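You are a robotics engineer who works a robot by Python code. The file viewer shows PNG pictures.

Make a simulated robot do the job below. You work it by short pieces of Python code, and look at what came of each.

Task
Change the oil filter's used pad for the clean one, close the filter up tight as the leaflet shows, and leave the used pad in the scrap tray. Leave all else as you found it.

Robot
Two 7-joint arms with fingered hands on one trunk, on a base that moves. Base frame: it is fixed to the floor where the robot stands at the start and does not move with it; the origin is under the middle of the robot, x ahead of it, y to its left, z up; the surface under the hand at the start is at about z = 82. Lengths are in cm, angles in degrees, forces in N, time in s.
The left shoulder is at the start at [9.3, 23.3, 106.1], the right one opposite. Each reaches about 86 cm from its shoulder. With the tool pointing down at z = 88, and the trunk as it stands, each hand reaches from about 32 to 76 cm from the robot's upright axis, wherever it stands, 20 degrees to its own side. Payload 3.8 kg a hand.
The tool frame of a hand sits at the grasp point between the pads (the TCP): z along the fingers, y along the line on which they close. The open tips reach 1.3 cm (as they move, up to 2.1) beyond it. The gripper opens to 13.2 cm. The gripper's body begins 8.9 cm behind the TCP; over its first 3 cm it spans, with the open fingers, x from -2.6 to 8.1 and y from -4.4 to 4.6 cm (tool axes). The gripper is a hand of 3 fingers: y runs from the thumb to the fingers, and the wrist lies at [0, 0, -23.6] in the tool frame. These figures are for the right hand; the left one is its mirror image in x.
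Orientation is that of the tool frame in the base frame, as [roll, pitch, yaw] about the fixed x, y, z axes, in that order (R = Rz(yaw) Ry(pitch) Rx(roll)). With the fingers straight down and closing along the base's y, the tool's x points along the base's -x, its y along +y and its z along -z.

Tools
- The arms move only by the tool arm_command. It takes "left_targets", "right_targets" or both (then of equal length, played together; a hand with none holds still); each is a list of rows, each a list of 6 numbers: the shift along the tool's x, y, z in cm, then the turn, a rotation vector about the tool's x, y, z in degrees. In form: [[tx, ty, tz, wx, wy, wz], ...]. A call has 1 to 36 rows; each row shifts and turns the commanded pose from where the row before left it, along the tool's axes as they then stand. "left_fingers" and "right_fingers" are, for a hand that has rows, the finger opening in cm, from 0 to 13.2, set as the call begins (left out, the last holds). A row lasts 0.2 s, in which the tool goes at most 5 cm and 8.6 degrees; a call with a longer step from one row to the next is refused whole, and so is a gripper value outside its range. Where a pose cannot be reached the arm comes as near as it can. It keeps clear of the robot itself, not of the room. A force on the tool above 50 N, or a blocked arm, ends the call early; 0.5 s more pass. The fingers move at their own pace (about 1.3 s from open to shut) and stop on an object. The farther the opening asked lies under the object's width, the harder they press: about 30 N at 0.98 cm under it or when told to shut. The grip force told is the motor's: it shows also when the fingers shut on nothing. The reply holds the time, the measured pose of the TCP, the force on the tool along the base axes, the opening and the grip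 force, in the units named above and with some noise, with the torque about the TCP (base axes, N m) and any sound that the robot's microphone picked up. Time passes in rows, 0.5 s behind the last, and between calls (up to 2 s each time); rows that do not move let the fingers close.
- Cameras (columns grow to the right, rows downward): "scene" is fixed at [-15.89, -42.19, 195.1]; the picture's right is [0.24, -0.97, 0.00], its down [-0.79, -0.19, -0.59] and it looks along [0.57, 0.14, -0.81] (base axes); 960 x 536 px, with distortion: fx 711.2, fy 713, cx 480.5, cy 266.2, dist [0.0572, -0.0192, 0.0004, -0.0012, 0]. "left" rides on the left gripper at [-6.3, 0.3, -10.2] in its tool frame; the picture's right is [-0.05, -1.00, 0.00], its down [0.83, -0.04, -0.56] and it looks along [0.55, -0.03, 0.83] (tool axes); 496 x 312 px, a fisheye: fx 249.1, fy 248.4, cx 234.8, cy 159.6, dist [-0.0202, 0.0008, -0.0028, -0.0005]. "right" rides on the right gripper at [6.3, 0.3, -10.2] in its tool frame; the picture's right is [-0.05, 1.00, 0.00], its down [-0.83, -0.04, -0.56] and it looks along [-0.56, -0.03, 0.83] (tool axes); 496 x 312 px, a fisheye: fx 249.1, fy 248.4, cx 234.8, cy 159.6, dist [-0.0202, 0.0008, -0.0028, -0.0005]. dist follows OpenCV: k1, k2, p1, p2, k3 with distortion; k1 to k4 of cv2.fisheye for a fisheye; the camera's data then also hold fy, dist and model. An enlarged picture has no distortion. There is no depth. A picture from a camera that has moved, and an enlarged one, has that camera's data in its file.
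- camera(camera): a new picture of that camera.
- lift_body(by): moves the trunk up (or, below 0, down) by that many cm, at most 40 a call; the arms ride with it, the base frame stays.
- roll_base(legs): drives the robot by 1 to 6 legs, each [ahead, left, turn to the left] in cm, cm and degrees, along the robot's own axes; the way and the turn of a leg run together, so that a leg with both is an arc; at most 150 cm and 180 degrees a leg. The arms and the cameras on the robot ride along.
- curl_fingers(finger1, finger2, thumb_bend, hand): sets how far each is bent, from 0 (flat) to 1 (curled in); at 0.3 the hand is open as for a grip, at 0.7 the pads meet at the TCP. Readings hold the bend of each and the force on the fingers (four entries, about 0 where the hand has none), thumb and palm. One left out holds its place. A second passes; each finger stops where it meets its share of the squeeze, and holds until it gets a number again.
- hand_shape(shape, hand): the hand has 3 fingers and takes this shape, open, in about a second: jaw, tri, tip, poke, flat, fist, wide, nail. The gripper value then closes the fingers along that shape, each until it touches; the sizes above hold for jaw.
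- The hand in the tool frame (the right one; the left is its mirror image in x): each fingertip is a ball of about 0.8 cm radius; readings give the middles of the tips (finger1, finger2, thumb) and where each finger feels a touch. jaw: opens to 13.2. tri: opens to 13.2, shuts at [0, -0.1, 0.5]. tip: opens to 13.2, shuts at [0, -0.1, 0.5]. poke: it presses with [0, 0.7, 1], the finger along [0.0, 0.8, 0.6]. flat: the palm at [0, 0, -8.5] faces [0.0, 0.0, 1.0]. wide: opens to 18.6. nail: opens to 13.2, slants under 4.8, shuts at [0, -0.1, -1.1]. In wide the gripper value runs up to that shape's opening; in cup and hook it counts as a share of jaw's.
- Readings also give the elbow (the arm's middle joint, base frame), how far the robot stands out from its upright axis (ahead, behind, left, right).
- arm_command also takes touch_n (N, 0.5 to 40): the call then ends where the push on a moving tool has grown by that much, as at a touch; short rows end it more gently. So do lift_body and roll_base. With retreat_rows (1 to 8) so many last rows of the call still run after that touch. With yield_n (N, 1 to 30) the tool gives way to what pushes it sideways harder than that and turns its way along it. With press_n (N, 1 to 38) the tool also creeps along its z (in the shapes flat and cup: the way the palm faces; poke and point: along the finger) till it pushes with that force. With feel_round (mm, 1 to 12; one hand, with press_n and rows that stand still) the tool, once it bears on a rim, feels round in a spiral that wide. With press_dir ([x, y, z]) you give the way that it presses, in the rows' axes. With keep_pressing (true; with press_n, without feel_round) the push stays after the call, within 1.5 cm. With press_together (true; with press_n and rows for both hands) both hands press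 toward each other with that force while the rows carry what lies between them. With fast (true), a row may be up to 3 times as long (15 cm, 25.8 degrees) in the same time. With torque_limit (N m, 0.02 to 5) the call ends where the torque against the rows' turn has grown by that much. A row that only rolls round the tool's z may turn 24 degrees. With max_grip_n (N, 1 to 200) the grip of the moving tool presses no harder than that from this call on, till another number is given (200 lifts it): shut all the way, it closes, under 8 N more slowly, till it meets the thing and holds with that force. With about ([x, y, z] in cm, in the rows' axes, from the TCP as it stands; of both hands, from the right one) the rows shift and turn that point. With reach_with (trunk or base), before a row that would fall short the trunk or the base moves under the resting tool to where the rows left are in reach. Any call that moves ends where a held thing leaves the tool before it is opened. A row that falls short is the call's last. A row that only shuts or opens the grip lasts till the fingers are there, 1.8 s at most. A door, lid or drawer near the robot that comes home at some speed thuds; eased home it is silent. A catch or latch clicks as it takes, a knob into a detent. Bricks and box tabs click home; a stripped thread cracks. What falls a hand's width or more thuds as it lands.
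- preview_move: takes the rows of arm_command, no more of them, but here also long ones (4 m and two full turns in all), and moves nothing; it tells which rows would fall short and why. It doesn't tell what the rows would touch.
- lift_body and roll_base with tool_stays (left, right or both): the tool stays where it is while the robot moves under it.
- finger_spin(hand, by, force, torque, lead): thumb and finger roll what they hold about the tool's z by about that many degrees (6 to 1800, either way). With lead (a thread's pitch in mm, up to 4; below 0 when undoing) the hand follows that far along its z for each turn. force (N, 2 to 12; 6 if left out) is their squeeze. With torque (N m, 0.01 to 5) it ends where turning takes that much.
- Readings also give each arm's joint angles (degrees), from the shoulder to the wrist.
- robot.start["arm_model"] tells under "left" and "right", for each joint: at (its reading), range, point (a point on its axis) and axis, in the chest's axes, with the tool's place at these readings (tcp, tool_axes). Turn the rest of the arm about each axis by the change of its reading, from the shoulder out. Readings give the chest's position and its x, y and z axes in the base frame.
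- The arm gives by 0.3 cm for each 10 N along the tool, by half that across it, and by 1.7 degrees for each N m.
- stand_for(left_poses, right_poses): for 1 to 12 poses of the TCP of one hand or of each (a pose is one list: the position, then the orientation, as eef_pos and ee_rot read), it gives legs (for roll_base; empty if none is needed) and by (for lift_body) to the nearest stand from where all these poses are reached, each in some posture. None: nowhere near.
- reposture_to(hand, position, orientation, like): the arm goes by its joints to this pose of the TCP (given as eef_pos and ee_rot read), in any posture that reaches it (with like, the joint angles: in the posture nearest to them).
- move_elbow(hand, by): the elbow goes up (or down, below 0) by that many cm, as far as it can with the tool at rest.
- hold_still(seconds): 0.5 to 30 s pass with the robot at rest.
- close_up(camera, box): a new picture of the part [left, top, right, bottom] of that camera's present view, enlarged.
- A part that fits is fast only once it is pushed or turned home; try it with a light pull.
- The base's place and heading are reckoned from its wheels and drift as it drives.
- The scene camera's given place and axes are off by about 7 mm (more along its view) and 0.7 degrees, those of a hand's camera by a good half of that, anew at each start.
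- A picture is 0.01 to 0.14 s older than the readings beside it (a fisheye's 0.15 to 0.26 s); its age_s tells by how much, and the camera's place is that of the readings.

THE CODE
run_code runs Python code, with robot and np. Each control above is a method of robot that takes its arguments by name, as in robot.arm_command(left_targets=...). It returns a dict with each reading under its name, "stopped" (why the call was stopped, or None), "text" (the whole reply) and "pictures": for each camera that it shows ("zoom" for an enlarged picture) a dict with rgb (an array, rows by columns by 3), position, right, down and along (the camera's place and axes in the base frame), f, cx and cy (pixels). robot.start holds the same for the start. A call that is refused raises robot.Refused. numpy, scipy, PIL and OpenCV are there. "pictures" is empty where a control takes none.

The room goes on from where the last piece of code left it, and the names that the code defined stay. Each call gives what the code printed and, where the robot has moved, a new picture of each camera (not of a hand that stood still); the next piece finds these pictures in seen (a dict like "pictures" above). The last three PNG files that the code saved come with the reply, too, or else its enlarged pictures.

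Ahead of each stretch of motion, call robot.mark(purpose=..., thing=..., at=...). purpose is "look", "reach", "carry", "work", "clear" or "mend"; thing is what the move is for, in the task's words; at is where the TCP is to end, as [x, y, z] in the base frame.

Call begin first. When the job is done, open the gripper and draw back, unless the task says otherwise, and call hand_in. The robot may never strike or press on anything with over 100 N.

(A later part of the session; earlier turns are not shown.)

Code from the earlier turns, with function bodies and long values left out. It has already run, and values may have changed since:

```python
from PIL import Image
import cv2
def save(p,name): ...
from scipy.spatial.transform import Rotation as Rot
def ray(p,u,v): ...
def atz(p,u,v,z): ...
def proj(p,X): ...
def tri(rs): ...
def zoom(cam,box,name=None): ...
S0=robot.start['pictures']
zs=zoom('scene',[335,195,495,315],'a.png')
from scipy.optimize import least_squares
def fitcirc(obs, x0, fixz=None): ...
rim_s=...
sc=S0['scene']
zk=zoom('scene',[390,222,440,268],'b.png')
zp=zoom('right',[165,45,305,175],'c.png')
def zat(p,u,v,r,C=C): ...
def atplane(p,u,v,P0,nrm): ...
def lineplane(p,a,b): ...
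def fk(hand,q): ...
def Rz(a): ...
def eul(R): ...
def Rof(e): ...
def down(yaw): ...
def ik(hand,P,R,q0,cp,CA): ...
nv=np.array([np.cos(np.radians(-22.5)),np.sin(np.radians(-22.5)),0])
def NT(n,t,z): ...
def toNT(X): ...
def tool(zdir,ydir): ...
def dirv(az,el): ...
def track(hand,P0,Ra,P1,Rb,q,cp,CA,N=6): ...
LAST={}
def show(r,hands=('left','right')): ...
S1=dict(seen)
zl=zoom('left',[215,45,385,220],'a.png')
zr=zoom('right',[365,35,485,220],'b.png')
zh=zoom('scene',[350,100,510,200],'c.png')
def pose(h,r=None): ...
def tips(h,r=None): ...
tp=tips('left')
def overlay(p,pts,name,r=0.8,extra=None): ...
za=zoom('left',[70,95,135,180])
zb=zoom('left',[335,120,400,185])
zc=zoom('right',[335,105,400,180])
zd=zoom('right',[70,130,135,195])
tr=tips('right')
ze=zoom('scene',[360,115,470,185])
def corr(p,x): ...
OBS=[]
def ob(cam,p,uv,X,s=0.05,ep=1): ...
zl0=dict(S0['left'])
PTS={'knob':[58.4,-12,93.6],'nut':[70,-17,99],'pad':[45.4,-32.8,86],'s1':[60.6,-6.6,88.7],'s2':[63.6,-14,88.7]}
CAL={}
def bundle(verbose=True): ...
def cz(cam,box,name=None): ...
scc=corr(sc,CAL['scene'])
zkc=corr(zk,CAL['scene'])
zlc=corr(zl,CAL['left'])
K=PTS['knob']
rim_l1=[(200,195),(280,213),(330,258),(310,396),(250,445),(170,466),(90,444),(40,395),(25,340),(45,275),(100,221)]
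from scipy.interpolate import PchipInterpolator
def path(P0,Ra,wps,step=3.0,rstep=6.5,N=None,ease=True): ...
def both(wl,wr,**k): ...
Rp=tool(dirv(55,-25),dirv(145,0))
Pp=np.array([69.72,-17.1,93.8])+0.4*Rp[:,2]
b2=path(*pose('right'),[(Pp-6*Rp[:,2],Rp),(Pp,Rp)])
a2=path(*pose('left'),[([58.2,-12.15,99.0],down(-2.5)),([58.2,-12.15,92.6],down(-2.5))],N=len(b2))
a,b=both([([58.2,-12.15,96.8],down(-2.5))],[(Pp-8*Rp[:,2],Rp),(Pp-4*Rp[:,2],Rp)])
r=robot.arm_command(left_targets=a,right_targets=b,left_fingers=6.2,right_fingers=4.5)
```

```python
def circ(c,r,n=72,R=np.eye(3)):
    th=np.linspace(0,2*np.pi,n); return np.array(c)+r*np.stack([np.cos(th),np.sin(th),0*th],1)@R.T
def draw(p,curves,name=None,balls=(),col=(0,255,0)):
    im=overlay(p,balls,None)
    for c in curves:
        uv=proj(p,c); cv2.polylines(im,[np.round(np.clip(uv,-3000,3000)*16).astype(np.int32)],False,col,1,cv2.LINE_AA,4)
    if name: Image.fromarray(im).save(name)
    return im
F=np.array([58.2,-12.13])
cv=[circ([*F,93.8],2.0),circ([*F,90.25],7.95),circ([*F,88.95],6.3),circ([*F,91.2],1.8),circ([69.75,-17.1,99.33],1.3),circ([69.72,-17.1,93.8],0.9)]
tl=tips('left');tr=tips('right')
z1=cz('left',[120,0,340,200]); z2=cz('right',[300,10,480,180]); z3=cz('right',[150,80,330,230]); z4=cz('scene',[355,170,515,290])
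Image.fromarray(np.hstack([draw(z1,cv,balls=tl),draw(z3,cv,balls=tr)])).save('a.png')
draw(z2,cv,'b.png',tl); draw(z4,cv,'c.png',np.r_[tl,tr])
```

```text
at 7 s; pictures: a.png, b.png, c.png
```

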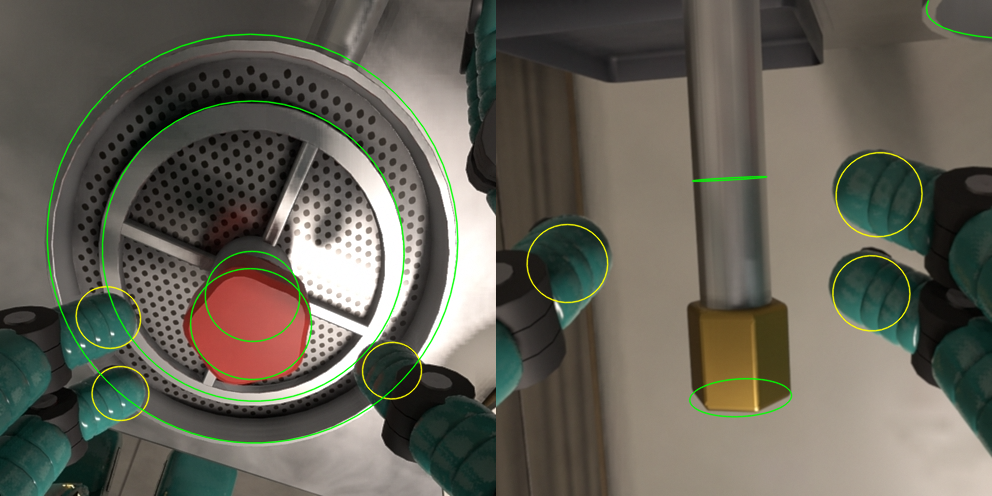

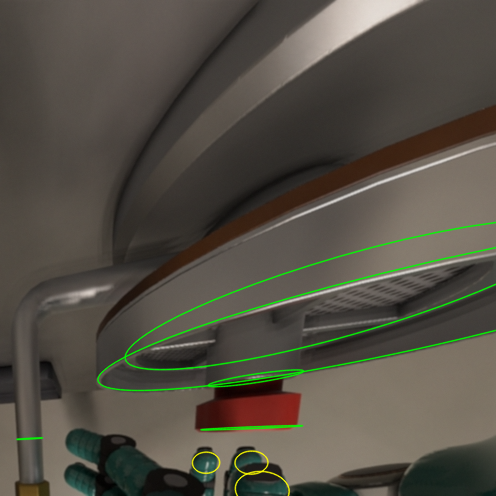

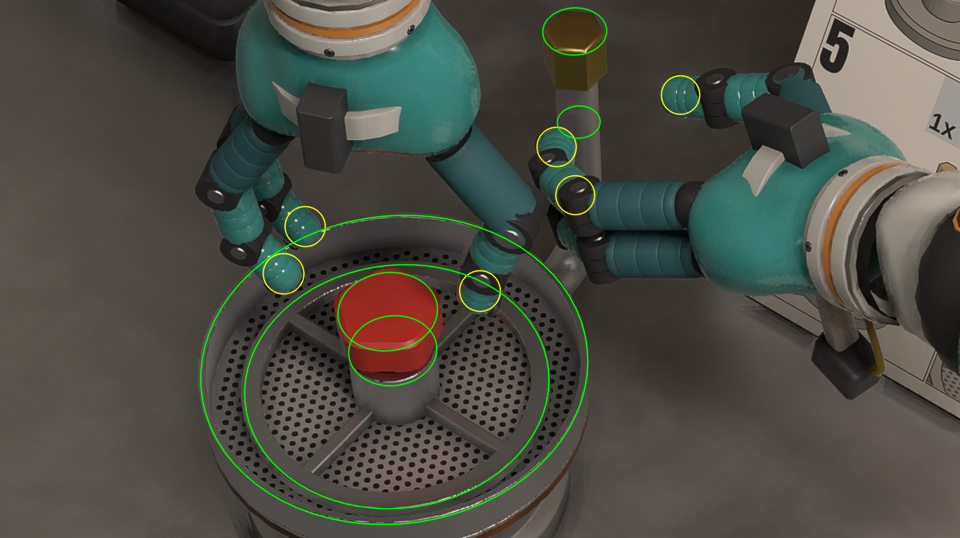

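```python
Z=[0.]*6
Pp=np.array([69.72,-17.08,93.8])-0.2*Rp[:,2]
a,b=both([([58.17,-12.2,93.35],down(-2.5))],[(Pp,Rp)],step=1.5)
robot.mark(purpose='reach',thing='red knob and pipe of the oil filter',at=[58.17,-12.2,93.35])
r=robot.arm_command(left_targets=a,right_targets=b,touch_n=8); show(r)
if not r['stopped']:
    r=robot.arm_command(left_targets=[Z],right_targets=[Z],left_fingers=0,right_fingers=0,max_grip_n=22); show(r)
```

```text
t 9.0 stopped None
left [58.16, -12.07, 93.31] [179.9, -0.3, 177.3] F [-0.8, 0.5, -0.3] T [-0.02, -0.01, 0.0] gap 6.16 grip 0.1 
   tips [[-1.28, 3.75, 0.43], [1.17, 3.78, 0.5], [-0.04, -4.01, 0.39]] ff [0.0, 0.1, 0.0, 0.0, 0.1, 0.0] q [133.0, 39.8, -76.2, 102.4, -71.9, 90.4, 19.5] elbNT [ 55.49  40.64 115.72]
right [69.54, -17.22, 93.91] [-179.8, 65.2, -125.0] F [0.7, -0.6, 0.4] T [0.0, 0.02, -0.02] gap 4.5 grip 0.0 
   tips [[1.18, 2.98, 0.48], [-1.2, 3.0, 0.52], [-0.01, -3.26, 0.47]] ff [0.1, 0.0, 0.1, 0.1, 0.0, 0.0] q [-44.5, 141.1, 64.0, 103.8, 12.2, 22.6, -6.1] elbNT [ 47.03 -30.   115.45]
  | left joints allow a turn about the tool's z of: [190.0, -170.0]
  | right joints allow a turn about the tool's z of: [200.0, -190.0]
t 11.1 stopped None
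left [58.16, -12.1, 93.28] [179.9, -0.4, 177.3] F [0.3, -1.6, -0.5] T [0.01, 0.0, -0.03] gap 3.56 grip 21.7 
   tips [[-1.2, 2.5, 0.56], [1.18, 2.45, 0.54], [-0.02, -2.5, 0.46]] ff [9.1, 11.0, 0.0, 0.0, 21.2, 0.0] q [133.0, 39.7, -76.2, 102.4, -71.9, 90.4, 19.5] elbNT [ 55.49  40.64 115.72]
right [69.72, -17.27, 93.84] [-179.9, 65.2, -125.1] F [1.7, 1.8, 0.6] T [-0.03, 0.12, 0.0] gap 1.29 grip 22.0 
   tips [[1.2, 1.53, 0.54], [-1.16, 1.3, 0.53], [-0.03, -1.3, 0.26]] ff [10.9, 8.2, 0.0, 0.1, 19.6, 0.0] q [-44.4, 141.2, 63.9, 103.7, 12.2, 22.6, -6.0] elbNT [ 47.09 -30.05 115.6 ]
  | left_mean force: [-0.17, -0.29, 0.06]
  | left_touch: [[-0.79, 2.08, 0.5], [0.93, 2.12, 0.48], [0.0, -1.96, 0.36]]
  | right_mean force: [0.02, 0.31, 0.32]
  | right_touch: [[1.07, 0.98, 0.55], [-1.02, 0.94, 0.2], [-0.06, -0.79, 0.29]]
  | left joints allow a turn about the tool's z of: [190.0, -170.0]
  | right joints allow a turn about the tool's z of: [200.0, -190.0]
at 11 s; pictures: scene, right, left
```

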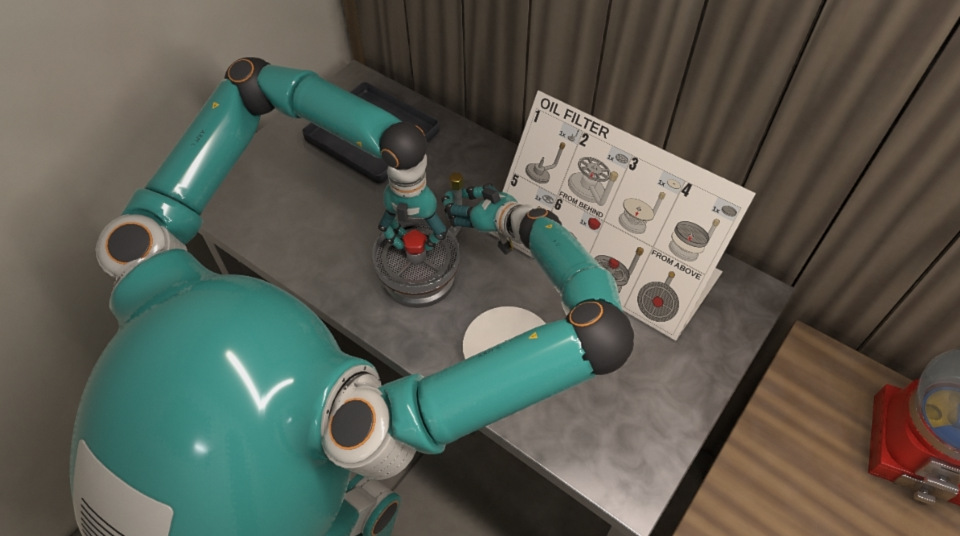

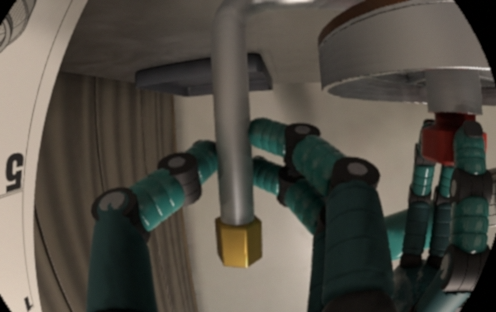

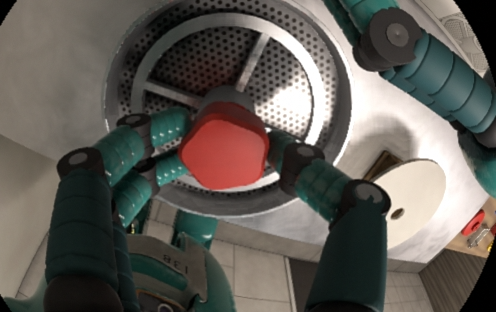

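```python
ref_r=cz('right',[380,50,496,180],'a.png'); ref_l=cz('left',[150,70,300,210],'b.png')
robot.mark(purpose='work',thing='red knob',at=[58.16,-12.1,93.3])
y0=LAST['left_ee_rot'][2]
for k in range(4):
    done=((LAST['left_ee_rot'][2]-y0+180)%360)-180
    n=int(round((27-done)/3))
    if n<1: break
    r=robot.arm_command(left_targets=[[0,0,0,0,0,-3.]]*n,torque_limit=0.22); show(r)
    if not r['stopped']: break
```

```text
t 13.3 stopped None
left [58.21, -12.11, 93.29] [179.7, -0.4, -155.4] F [0.4, -0.9, 1.7] T [0.04, -0.03, -0.06] gap 3.03 grip 21.6 
   tips [[-1.18, 2.19, 0.37], [1.16, 2.1, 0.5], [-0.01, -2.24, 0.26]] ff [13.3, 12.4, 0.0, 0.0, 19.1, 0.0] q [134.9, 40.1, -79.4, 102.4, -70.5, 87.8, 45.9] elbNT [ 55.26  40.77 116.97]
right [69.72, -17.27, 93.84] [-179.9, 65.2, -125.1] F [2.5, 1.3, 0.4] T [-0.02, 0.05, 0.03] gap 1.29 grip 22.1 
   tips [[1.2, 1.53, 0.54], [-1.16, 1.3, 0.53], [-0.03, -1.3, 0.26]] ff [10.8, 8.2, 0.1, 0.0, 20.0, 0.0] q [-45.2, 141.4, 64.2, 103.5, 12.4, 22.6, -6.5] elbNT [ 47.26 -30.01 115.86]
  | left_touch: [[-1.09, 1.92, 0.45], [1.06, 1.97, 0.42], [0.0, -1.9, 0.28]]
  | right_touch: [[1.11, 1.06, 0.46], [-1.0, 0.86, 0.22], [0.01, -0.79, 0.26]]
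  | left joints allow a turn about the tool's z of: [220.0, -150.0]
at 13 s; pictures: scene, left, a.png, b.png
```

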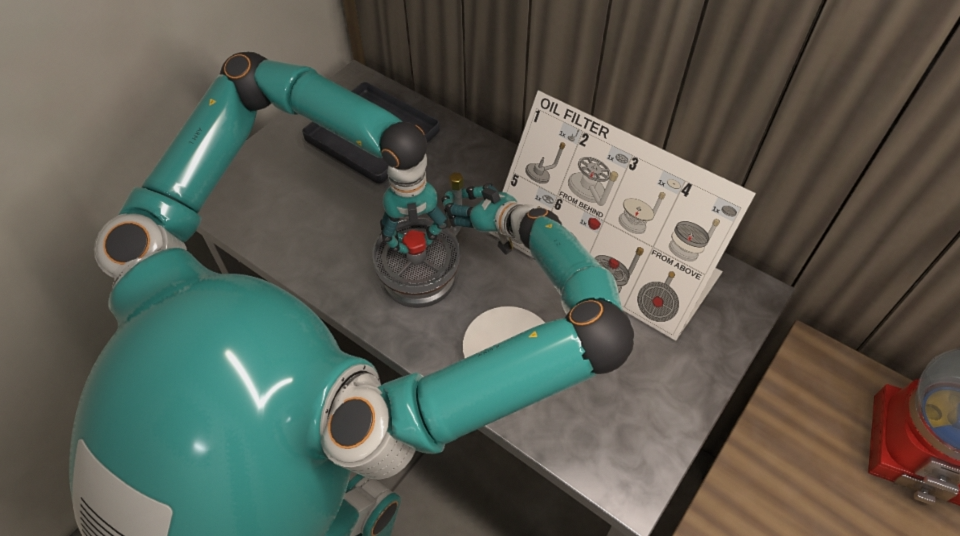

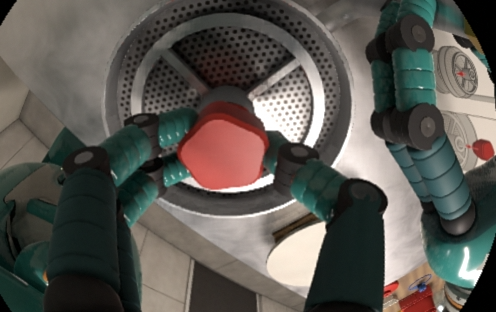

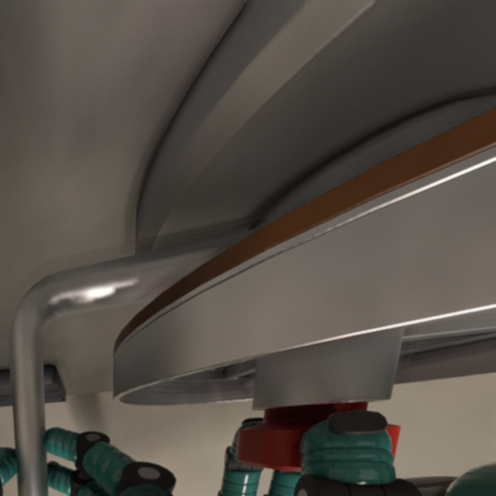

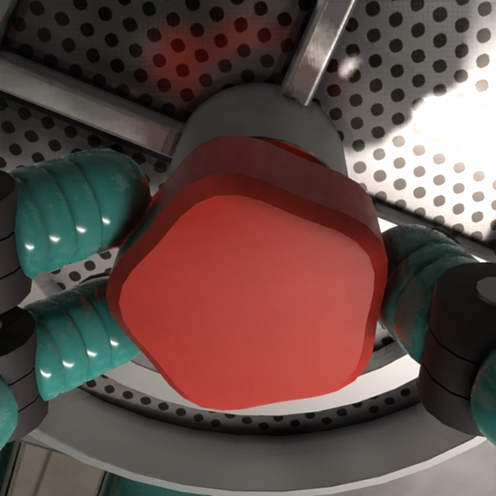

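```python
r=robot.finger_spin(hand='left',by=-720,lead=-2.0,force=6); show(r)
z1=cz('right',[380,50,496,180],'a.png'); z2=cz('scene',[375,215,455,275],'b.png'); z3=cz('left',[150,70,300,210],'c.png')
```

```text
t 78.7 stopped None
left [58.04, -12.22, 93.69] [179.9, -0.5, -160.8] F [0.6, -1.0, 0.2] T [0.02, 0.04, -0.02] gap 4.01 grip 0.0 
   tips [[-1.15, 2.8, 0.55], [1.2, 2.73, 0.51], [-0.01, -2.87, 0.41]] ff [0.0, 0.0, 0.1, 0.0, 0.6, 0.0] q [124.9, 37.0, -65.5, 102.1, -77.6, 99.3, 43.6] elbNT [ 56.77  40.27 111.75]
right [69.74, -17.22, 93.84] [-179.9, 65.2, -125.1] F [0.4, 1.5, 0.2] T [0.0, 0.1, 0.01] gap 1.26 grip 21.7 
   tips [[1.2, 1.53, 0.54], [-1.25, 1.24, 0.47], [-0.01, -1.37, 0.37]] ff [12.1, 9.1, 0.1, 0.0, 19.7, 0.0] q [-44.9, 141.4, 64.1, 103.6, 12.4, 22.5, -6.3] elbNT [ 47.36 -29.75 115.49]
  | left_mean force: [-0.24, 0.26, -0.17]
  | left_touch: [-, -, [-0.2, -2.15, 0.39]]
  | right_mean force: [0.11, 0.46, 0.24]
  | right_touch: [[1.06, 0.99, 0.5], [-1.02, 0.75, 0.25], [0.1, -0.73, 0.18]]
  | fingers rolled: -720.0
  | strokes: 8
at 79 s; pictures: scene, left, a.png, b.png, c.png
```

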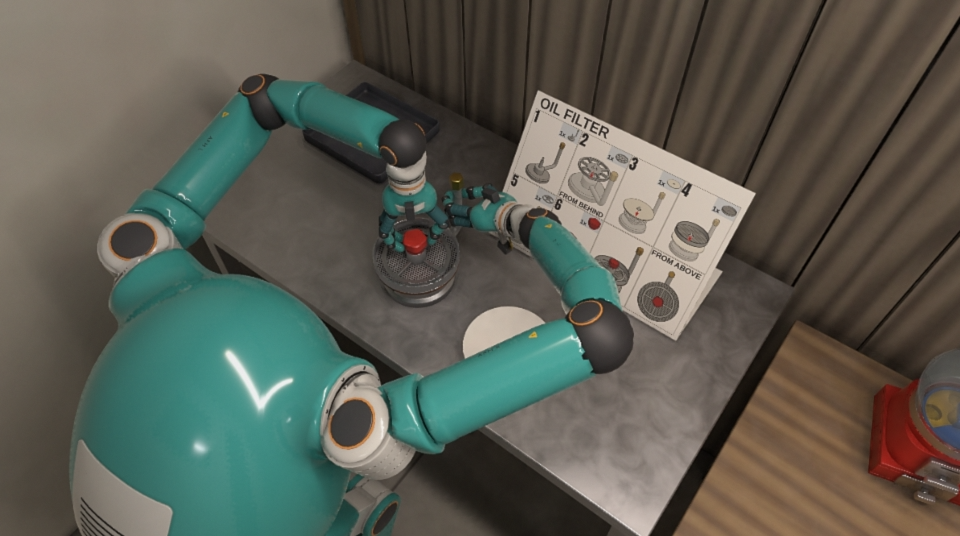

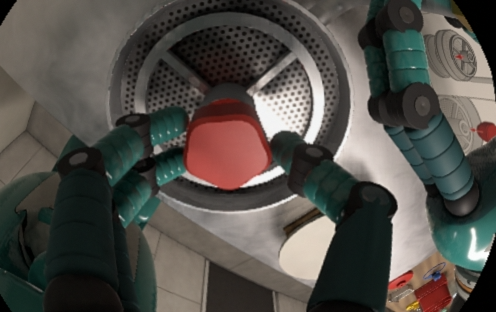

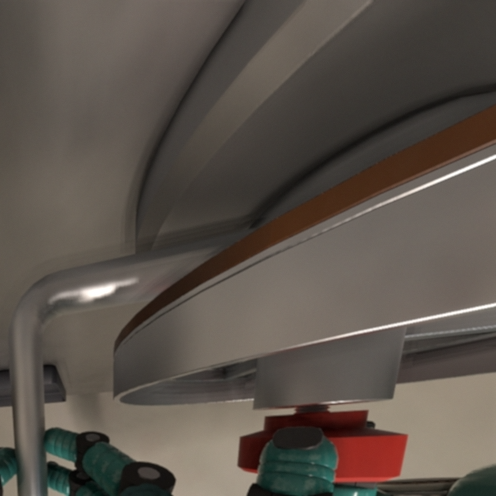

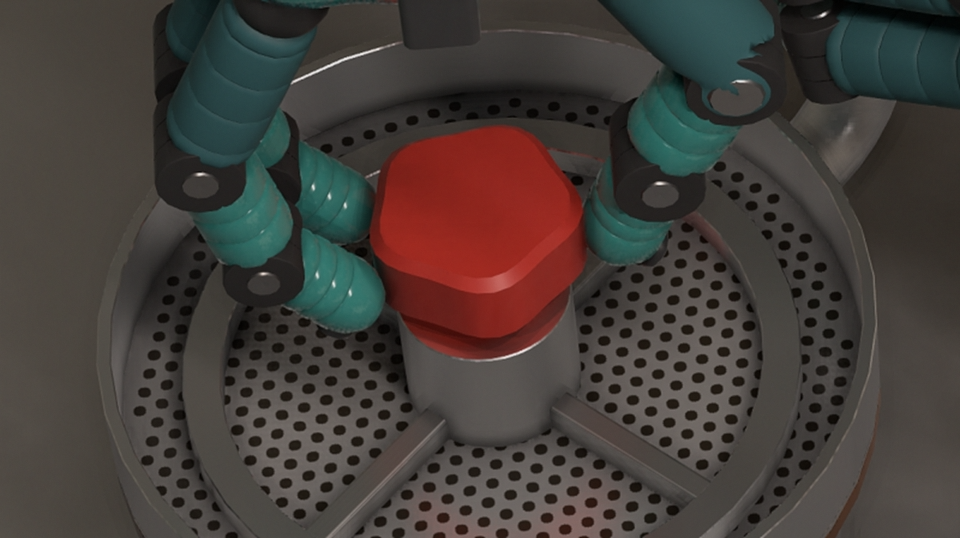

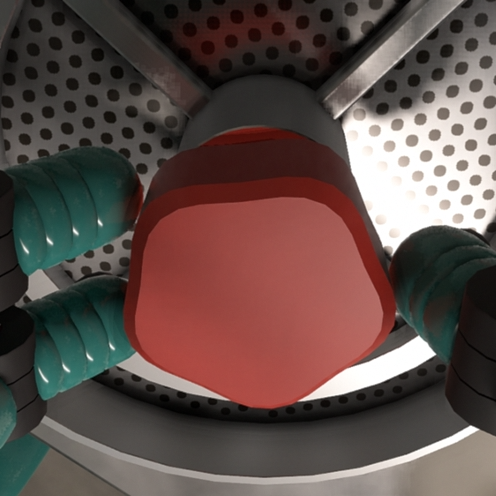

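```python
def redmask(p):
    a=np.asarray(p['rgb']).astype(float); return (a[...,0]>1.7*a[...,1])&(a[...,0]>1.7*a[...,2])&(a[...,0]>45)
def knob_curve(c,z,ph,r0=2.07,amp=0.17):
    th=np.linspace(0,2*np.pi,91); r=r0+amp*np.cos(5*(th-np.radians(ph)))
    return np.stack([c[0]+r*np.cos(th),c[1]+r*np.sin(th),z+0*th],1)
for p,pts in ((z2,[(512,126),(584,213),(492,291),(371,240),(393,152)]),(z3,[(335,183),(397,322),(272,409),(126,334),(148,200)])):
    X=np.array([atz(p,*uv,93.95) for uv in pts]); c=X.mean(0); d=X-c
    print(c,np.linalg.norm(d,axis=1),np.degrees(np.arctan2(d[:,1],d[:,0])))
# knob underside edge and hub top in the side view
def zside(p,u,v,c):
    o,d=ray(p,u,v); t=((np.array(c)-o[:2])@d[:2])/(d[:2]@d[:2]); return (o+t*d)
print('hub top',zside(z1,254,408,F),zside(z1,395,397,F),'neck',zside(z1,265,418,F),zside(z1,367,411,F),'ref',zside(ref_r,265,409,F),zside(ref_r,367,402,F),'top',zside(z1,402,477,F),'spindle',zside(z1,297,409,F),zside(z1,328,408,F))
Rpk=Rp; Ppk=NT(65,-27,97)
b=path(*pose('right'),[(Pp-6*Rp[:,2]*[1,1,0.5],Rp),(Ppk,Rpk)],step=3.2)
print(len(b),robot.preview_move(right_targets=b)['text'])
cp2=np.array(LAST['chest position']);CA2=np.array(LAST['chest axes']).T
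q,e,el=track('right',*pose('right'),Ppk,Rpk,np.array(LAST['right_joint angles']),cp2,CA2); print(q,e,toNT(el))
```

```text
[ 58.43 -11.97  93.95] [2.14 2.31 2.27 2.15 2.12] [  -6.81  -82.57 -152.62  128.4    64.07]
[ 58.01 -12.21  93.95] [2.23 2.29 2.34 2.23 2.23] [  -9.23  -80.27 -152.25  131.13   64.87]
hub top [ 60.01 -11.86  91.31] [ 56.57 -12.78  91.31] neck [ 59.6  -11.88  91.81] [ 57.03 -12.56  91.75] ref [ 59.61 -11.88  91.39] [ 57.03 -12.56  91.4 ] top [ 56.19 -13.01  94.16] spindle [ 58.66 -12.02  91.49] [ 57.87 -12.23  91.54]
15 every row is in reach
right fingertips at the last pose, as now bent (base frame): [[48.3, -49.0, 95.7], [49.2, -48.3, 97.9], [50.9, -50.3, 96.9]]
[-44.58 106.7   56.96  76.54  -4.55  79.94  -9.72] 0.000537752137233656 [ 31.74 -41.41 112.72]
at 79 s; pictures: scene
```

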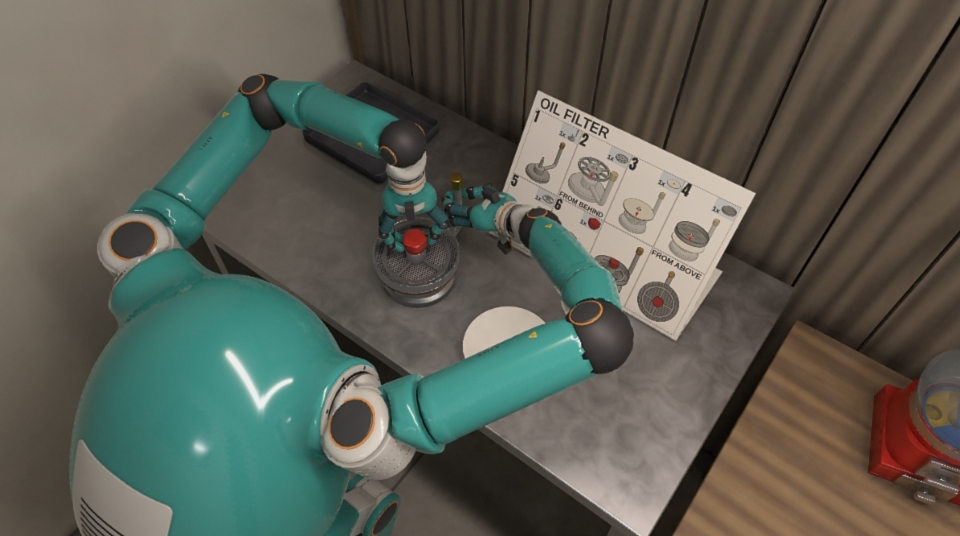

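```python
AX=np.array([58.16,-12.13])
def spin_rows(deg,dz=0.,n=None,mx=24.):
    """roll about tool z by deg (positive = clockwise from above), dz along tool z"""
    if n is None:
        n=int(np.ceil(abs(deg)/mx))
        while True:
            w=np.ones(n)
            if n>=4: w[0]=w[-1]=0.5
            if abs(deg)/w.sum()<=mx: break
            n+=1
    w=np.ones(n)
    if n>=4: w[0]=w[-1]=0.5
    w/=w.sum()
    return [[0.,0.,float(dz*x),0.,0.,float(deg*x)] for x in w]
def yaw_of(R): return np.degrees(np.arctan2(R[1,1],R[0,1]))-90
def wrap(a): return (a+180)%360-180
def square_row(h,P):
    P0,Ra=pose(h); Rn=down(yaw_of(Ra))
    return [float(v) for v in np.r_[Ra.T@(np.array(P)-P0),np.degrees(Rot.from_matrix(Ra.T@Rn).as_rotvec())]]
yw=wrap(yaw_of(pose('left')[1])); print(yw)
b=[Z,Z]+b
a=[Z,square_row('left',[*AX,93.72]),Z,Z]+spin_rows(yw+170.5,n=len(b)-4)
robot.mark(purpose='reach',thing='red knob',at=[*AX,93.72])
r=robot.arm_command(left_targets=a,right_targets=b,left_fingers=5.6,right_fingers=4.5); show(r)
```

```text
19.199127345564136
t 83.5 stopped None
left [58.26, -12.16, 93.78] [-179.8, -0.1, 9.4] F [1.3, -1.1, -0.1] T [0.0, 0.05, 0.01] gap 5.6 grip 0.0 
   tips [[-1.23, 3.72, 0.52], [1.15, 3.52, 0.52], [0.04, -3.66, 0.38]] ff [0.0, 0.0, 0.0, 0.1, 0.0, 0.0] q [125.3, 37.2, -66.0, 102.3, -77.7, 99.2, -146.2] elbNT [ 56.56  40.33 111.93]
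right [49.38, -49.72, 97.0] [179.7, 65.0, -125.2] F [0.0, 0.2, 0.4] T [0.0, 0.01, -0.01] gap 4.45 grip 0.0 
   tips [[1.26, 3.15, 0.5], [-1.19, 3.0, 0.5], [0.03, -3.12, 0.42]] ff [0.0, 0.1, 0.0, 0.0, 0.0, 0.0] q [-31.1, 105.2, 45.6, 77.6, -6.6, 80.1, -7.7] elbNT [ 31.33 -41.91 111.85]
  | left joints allow a turn about the tool's z of: [20.0, -340.0]
  | right joints allow a turn about the tool's z of: [180.0, -200.0]
at 84 s; pictures: scene, right, left
```

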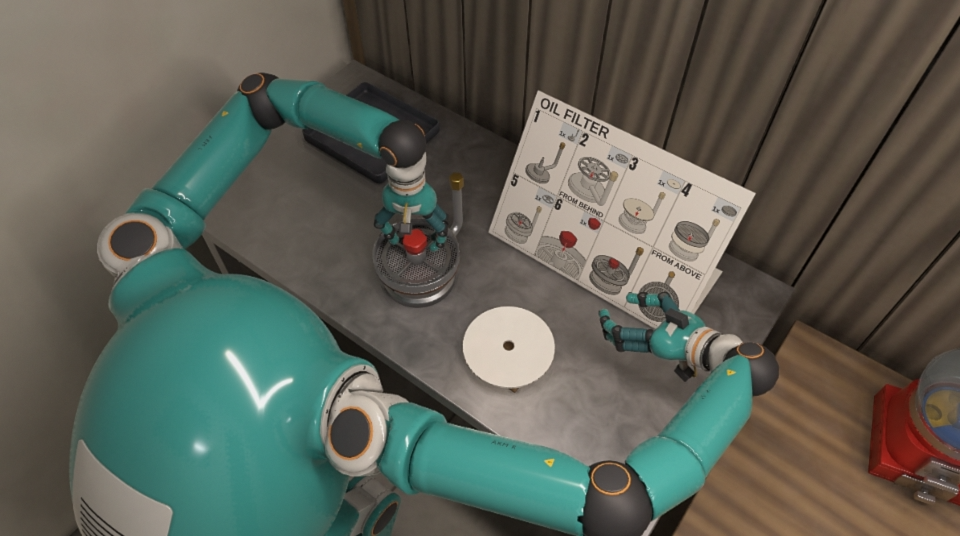

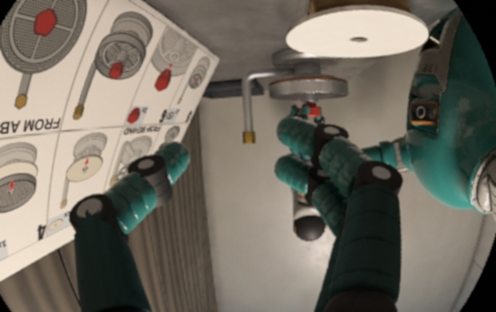

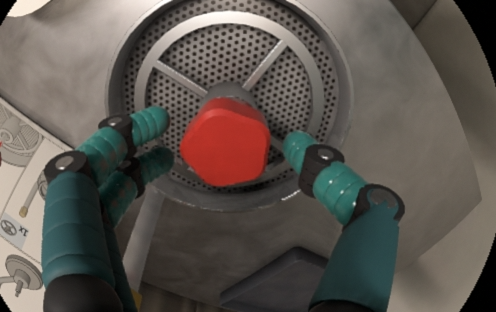

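```python
def side(name=None):
    return cz('right',[272,66,352,130],name)
def knob_h(p):
    m=redmask(p); 
    out=[]
    for dx in (-0.6,0,0.6):
        zs_=np.arange(90.6,96.5,0.01); c=AX+dx*nv[:2]
        uv=proj(p,np.c_[np.full(len(zs_),c[0]),np.full(len(zs_),c[1]),zs_]).round().astype(int)
        ok=(uv[:,0]>=0)&(uv[:,0]<m.shape[1])&(uv[:,1]>=0)&(uv[:,1]<m.shape[0])
        v=m[uv[ok,1],uv[ok,0]]; 
        out.append((round(zs_[ok][v].min(),2),round(zs_[ok][v].max(),2)) if v.any() else None)
    return out
p0=side('a.png'); print(knob_h(p0))
zopp=cz('left',[150,70,300,210],'b.png')
def stroke_undo():
    robot.mark(purpose='work',thing='red knob',at=[*AX,LAST['left_eef_pos'][2]+0.2])
    r=robot.arm_command(left_targets=[Z],left_fingers=0,max_grip_n=12); show(r,('left',))
    r=robot.arm_command(left_targets=spin_rows(-288,-0.23)+[Z,Z],torque_limit=0.3); show(r,('left',))
    return r
r=stroke_undo()
p1=side('c.png'); print(knob_h(p1))
```

```text
[(np.float64(91.55), np.float64(94.53)), (np.float64(91.79), np.float64(94.53)), (np.float64(91.52), np.float64(92.34))]
t 85.2 stopped None
left [58.28, -12.18, 93.74] [-179.8, -0.1, 9.5] F [0.8, 0.2, -0.8] T [-0.02, 0.0, 0.02] gap 3.57 grip 11.9 
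   tips [[-1.18, 2.63, 0.51], [1.25, 2.42, 0.52], [0.04, -2.66, 0.33]] ff [5.4, 4.1, 0.0, 0.0, 9.9, 0.0] q [125.3, 37.1, -66.0, 102.2, -77.8, 99.2, -146.0] elbNT [ 56.56  40.33 111.93]
  | left_mean force: [0.14, -0.23, 0.0]
  | left_touch: [[-1.15, 2.04, 0.49], [0.82, 1.87, 0.5], [0.02, -2.04, 0.44]]
  | right_mean force: [0.0, -0.03, -0.1]
  | left joints allow a turn about the tool's z of: [20.0, -340.0]
t 88.5 stopped None
left [58.22, -12.16, 93.73] [179.9, -0.1, -62.4] F [-0.4, -1.3, -0.3] T [-0.03, 0.02, -0.01] gap 3.56 grip 11.6 
   tips [[-1.18, 2.63, 0.51], [1.25, 2.42, 0.52], [0.04, -2.66, 0.33]] ff [6.6, 5.3, 0.0, 0.0, 9.5, 0.0] q [150.0, 40.9, -97.1, 102.3, -58.9, 74.9, 132.4] elbNT [ 51.73  39.85 124.01]
  | left_mean force: [-1.8, -2.49, -1.27]
  | left_touch: [[-1.1, 1.96, 0.5], [0.83, 1.87, 0.56], [-0.06, -2.04, 0.46]]
  | right_mean force: [-0.1, 0.5, -0.21]
  | left joints allow a turn about the tool's z of: [310.0, -50.0]
[(np.float64(91.62), np.float64(91.64)), (np.float64(91.54), np.float64(94.64)), (np.float64(91.56), np.float64(94.64))]
at 88 s; pictures: scene, left, a.png, b.png, c.png
```

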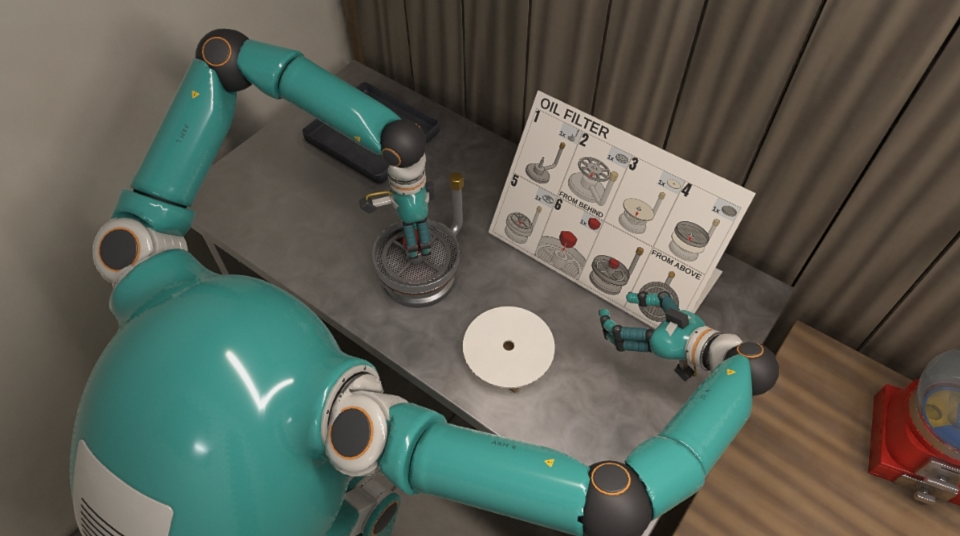

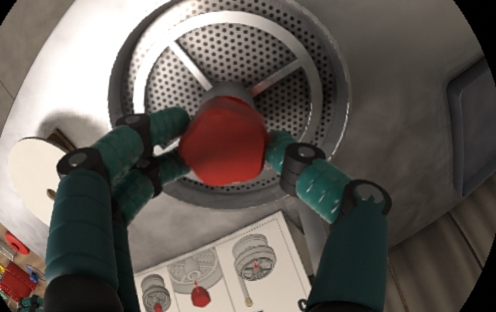

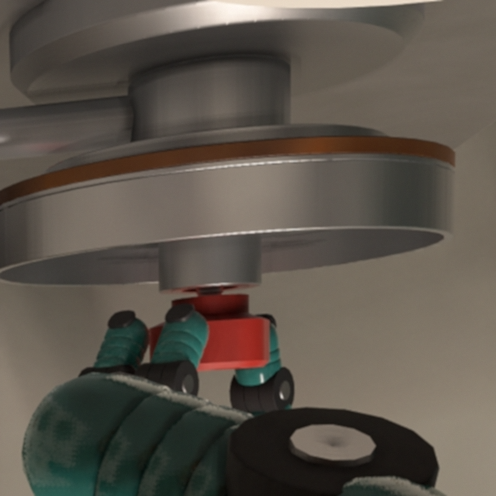

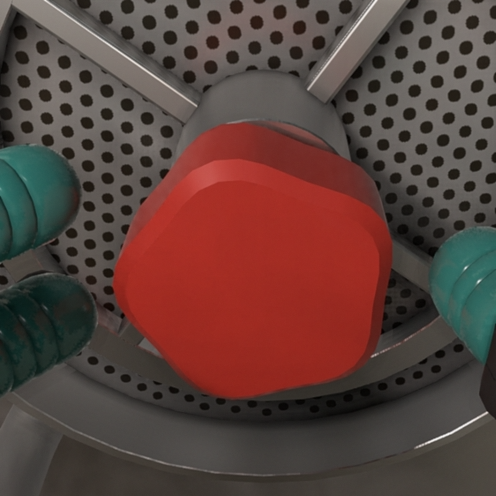

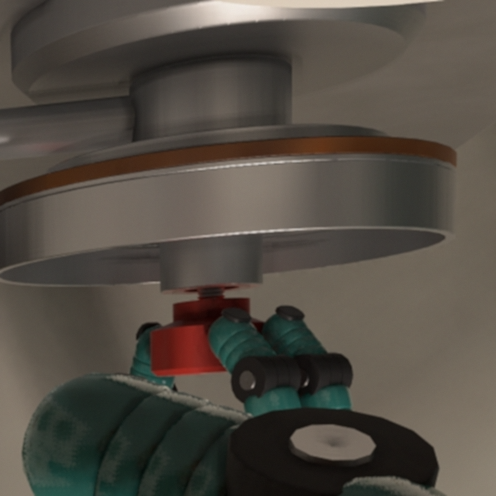

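```python
AX=np.array([58.17,-12.2]); ZG=93.9
def rewind_undo(zg):
    yw=wrap(yaw_of(pose('left')[1]))
    robot.mark(purpose='reach',thing='red knob',at=[*AX,zg])
    r=robot.arm_command(left_targets=[Z,square_row('left',[*AX,zg])]+spin_rows(yw+170.5),left_fingers=5.4); show(r,('left',))
def stroke_undo():
    robot.mark(purpose='work',thing='red knob',at=[*AX,LAST['left_eef_pos'][2]+0.3])
    r=robot.arm_command(left_targets=[Z],left_fingers=0,max_grip_n=12); show(r,('left',))
    r=robot.arm_command(left_targets=spin_rows(-288,-0.2)+[[0,0,-0.15,0,0,0],Z,Z],torque_limit=0.3); show(r,('left',))
    return r
rewind_undo(ZG); r=stroke_undo()
p2=side('c.png'); print(knob_h(p2))
```

```text
t 92.9 stopped None
left [58.15, -12.15, 94.15] [-179.7, -0.1, 9.7] F [0.6, 0.5, 0.8] T [-0.01, 0.0, 0.02] gap 5.43 grip 0.0 
   tips [[-1.18, 3.55, 0.47], [1.24, 3.5, 0.51], [-0.01, -3.61, 0.38]] ff [0.0, 0.0, 0.1, 0.0, 0.0, 0.1] q [125.2, 36.8, -65.3, 101.9, -77.7, 100.0, -145.9] elbNT [ 56.42  40.34 112.  ]
  | left joints allow a turn about the tool's z of: [20.0, -340.0]
t 94.2 stopped None
left [58.14, -12.16, 94.14] [-179.7, -0.1, 9.7] F [-0.1, -0.9, 1.0] T [0.03, 0.02, -0.02] gap 3.65 grip 10.2 
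   tips [[-1.17, 2.51, 0.49], [1.18, 2.5, 0.5], [-0.02, -2.85, 0.37]] ff [2.8, 2.2, 0.0, 0.0, 5.4, 0.0] q [125.2, 36.8, -65.3, 101.9, -77.7, 100.0, -145.9] elbNT [ 56.42  40.34 112.  ]
  | left_mean force: [-0.1, -0.41, 0.04]
  | left_touch: [[-0.75, 1.93, 0.5], [0.96, 1.91, 0.44], [0.12, -2.11, 0.42]]
  | right_mean force: [0.06, 0.13, 0.06]
  | left joints allow a turn about the tool's z of: [20.0, -340.0]
t 97.5 stopped None
left [58.11, -12.08, 94.33] [-180.0, 0.5, -62.5] F [-1.2, 0.3, -4.8] T [-0.01, 0.02, -0.05] gap 3.57 grip 11.6 
   tips [[-1.22, 2.39, 0.48], [1.18, 2.5, 0.5], [0.02, -2.66, 0.44]] ff [5.5, 5.7, 0.1, 0.0, 9.6, 0.0] q [150.3, 40.8, -96.9, 101.8, -58.1, 75.8, 131.9] elbNT [ 52.17  39.49 124.13]
  | left_mean force: [-1.05, -0.58, -4.38]
  | left_touch: [[-0.86, 1.99, 0.49], [1.03, 1.87, 0.52], [0.14, -1.93, 0.41]]
  | right_mean force: [-0.21, 0.2, 0.16]
  | left joints allow a turn about the tool's z of: [310.0, -50.0]
[(np.float64(92.18), np.float64(92.64)), (np.float64(91.6), np.float64(94.77)), (np.float64(91.59), np.float64(94.81))]
at 98 s; pictures: scene, left, c.png
```

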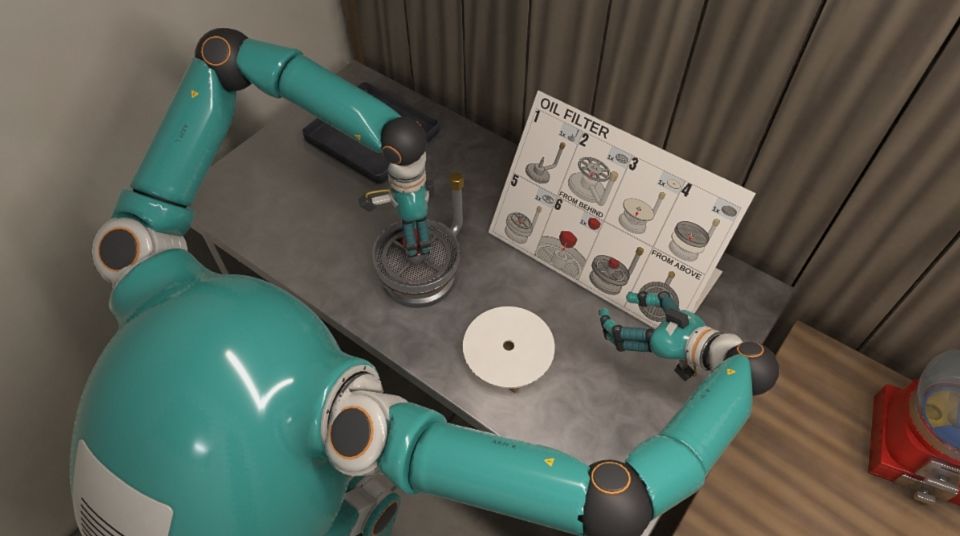

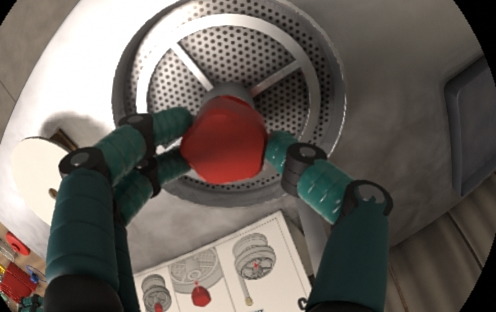

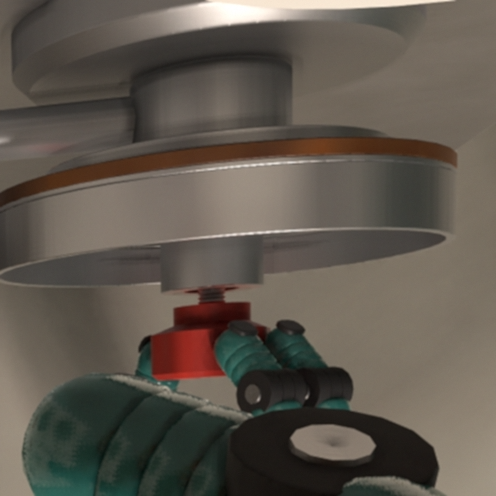

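```python
def rewind_rel(dz):
    robot.mark(purpose='reach',thing='red knob',at=[*AX,LAST['left_eef_pos'][2]-dz])
    r=robot.arm_command(left_targets=[Z,[0,0,dz,0,0,0]]+spin_rows(288),left_fingers=5.4); show(r,('left',))
rewind_rel(0.42); r=stroke_undo()
p3=side('c.png'); print(knob_h(p3))
```

```text
t 102.2 stopped None
left [58.24, -12.06, 94.15] [-179.9, -0.1, 9.3] F [0.4, 0.1, 0.4] T [0.0, 0.01, -0.02] gap 5.29 grip 0.1 
   tips [[-1.21, 3.37, 0.45], [1.25, 3.52, 0.49], [0.03, -3.56, 0.44]] ff [0.1, 0.0, 0.0, 0.0, 0.0, 0.0] q [125.0, 36.8, -64.6, 101.9, -77.9, 100.5, -146.2] elbNT [ 56.69  40.55 112.08]
  | left joints allow a turn about the tool's z of: [20.0, -340.0]
t 103.5 stopped None
left [58.25, -12.08, 94.14] [-179.8, -0.2, 9.5] F [1.4, -0.5, 0.1] T [-0.01, 0.01, 0.02] gap 3.48 grip 7.9 
   tips [[-1.2, 2.58, 0.64], [1.18, 2.42, 0.45], [0.07, -2.89, 0.38]] ff [2.0, 1.3, 0.1, 0.0, 3.2, 0.0] q [125.0, 36.8, -64.7, 101.8, -77.9, 100.5, -146.0] elbNT [ 56.69  40.55 112.08]
  | left_mean force: [0.13, 0.06, 0.03]
  | left_touch: [[-0.91, 1.88, 0.59], [0.87, 1.76, 0.45], [-0.26, -2.05, 0.41]]
  | right_mean force: [0.15, 0.05, 0.0]
  | left joints allow a turn about the tool's z of: [20.0, -340.0]
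t 107.0 stopped None
left [58.22, -12.18, 94.53] [-179.8, 0.0, -62.3] F [-1.1, -1.4, -0.1] T [0.0, 0.02, 0.01] gap 3.41 grip 8.8 
   tips [[-1.24, 2.44, 0.6], [1.17, 2.29, 0.49], [-0.03, -2.82, 0.44]] ff [5.6, 4.5, 0.0, 0.0, 8.4, 0.0] q [149.7, 40.9, -96.0, 101.9, -59.0, 76.2, 132.7] elbNT [ 51.66  39.51 123.79]
  | left_mean force: [-0.63, -1.15, -0.81]
  | left_touch: [[-1.05, 1.93, 0.43], [0.92, 1.86, 0.47], [-0.15, -2.07, 0.33]]
  | right_mean force: [0.2, -0.3, 0.13]
  | left joints allow a turn about the tool's z of: [310.0, -50.0]
[(np.float64(92.54), np.float64(92.74)), (np.float64(92.46), np.float64(95.13)), (np.float64(92.48), np.float64(95.17))]
at 107 s; pictures: scene, c.png
```

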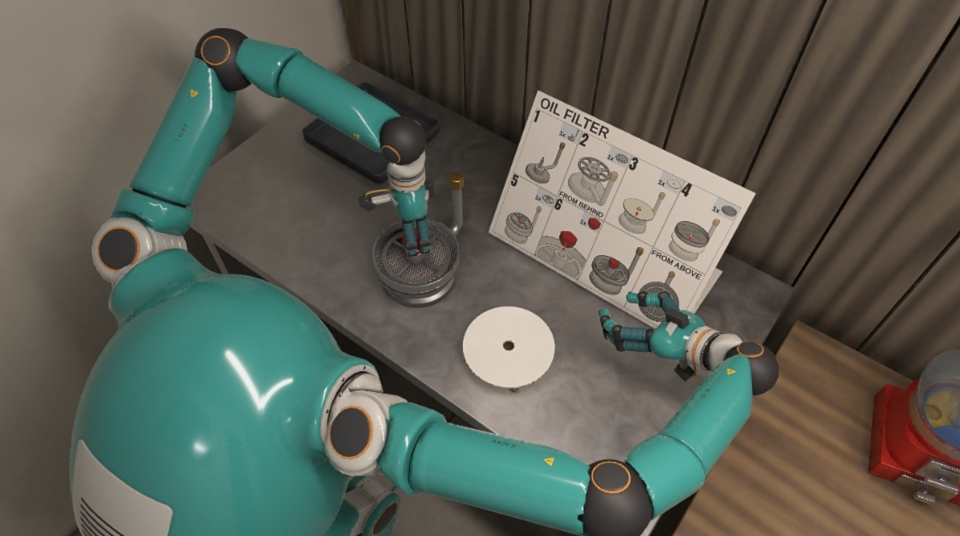

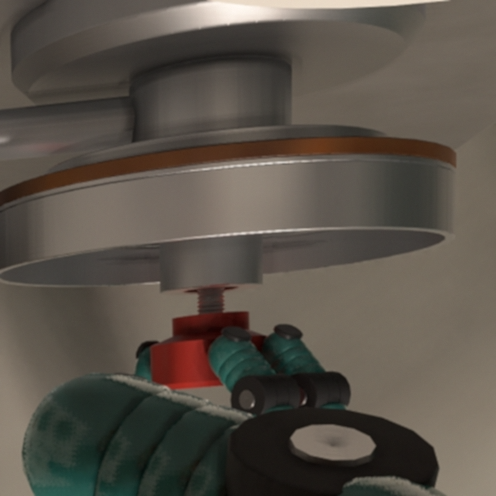

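```python
P0,Ra=pose('left'); KP=NT(66,-3,0)
robot.mark(purpose='carry',thing='red knob',at=[KP[0],KP[1],84.4])
r=robot.arm_command(left_targets=[[0,0,-0.5,0,0,0]]*3,touch_n=5); show(r,('left',))
if not r['stopped']:
    P0,Ra=pose('left')
    rows=path(P0,Ra,[(P0+[0,0,1.5],down(108)),(NT(63,3,98),down(40)),(KP+[0,0,93],down(-15)),(KP+[0,0,85.8],down(-30))],rstep=7.5)
    print(len(rows),robot.preview_move(left_targets=rows)['text'])
    r=robot.arm_command(left_targets=rows); show(r,('left',))
    z1=cz('scene',[360,205,520,305],'a.png')
```

```text
t 108.0 stopped None
left [58.05, -12.1, 95.9] [-179.7, 0.1, -62.3] F [0.7, 0.5, -0.5] T [0.02, 0.02, 0.05] gap 3.39 grip 8.3 
   tips [[-1.24, 2.44, 0.6], [1.17, 2.29, 0.49], [-0.03, -2.82, 0.44]] ff [4.8, 3.7, 0.1, 0.0, 7.9, 0.1] q [150.7, 41.3, -95.1, 100.9, -57.7, 78.0, 131.9] elbNT [ 51.84  39.71 124.53]
  | left_touch: [[-0.96, 1.91, 0.6], [0.95, 1.8, 0.5], [-0.28, -2.17, 0.4]]
  | left joints allow a turn about the tool's z of: [310.0, -50.0]
23 every row is in reach
left fingertips at the last pose, as now bent (base frame): [[62.1, -26.6, 85.2], [60.0, -25.4, 85.3], [58.5, -30.4, 85.4]]
t 113.0 stopped None
left [60.02, -28.02, 85.81] [179.8, -0.1, 150.1] F [-0.5, -0.5, -0.7] T [0.03, 0.02, 0.01] gap 3.37 grip 7.9 
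   tips [[-1.24, 2.44, 0.6], [1.17, 2.29, 0.49], [-0.03, -2.82, 0.44]] ff [4.9, 3.6, 0.0, 0.0, 7.9, 0.0] q [131.5, 9.2, -82.8, 57.4, -77.5, 87.0, -24.4] elbNT [ 54.69  24.44 110.53]
  | left_touch: [[-1.04, 1.9, 0.6], [0.86, 1.74, 0.46], [-0.2, -2.11, 0.4]]
  | left joints allow a turn about the tool's z of: [140.0, -200.0]
at 113 s; pictures: scene, left, a.png
```

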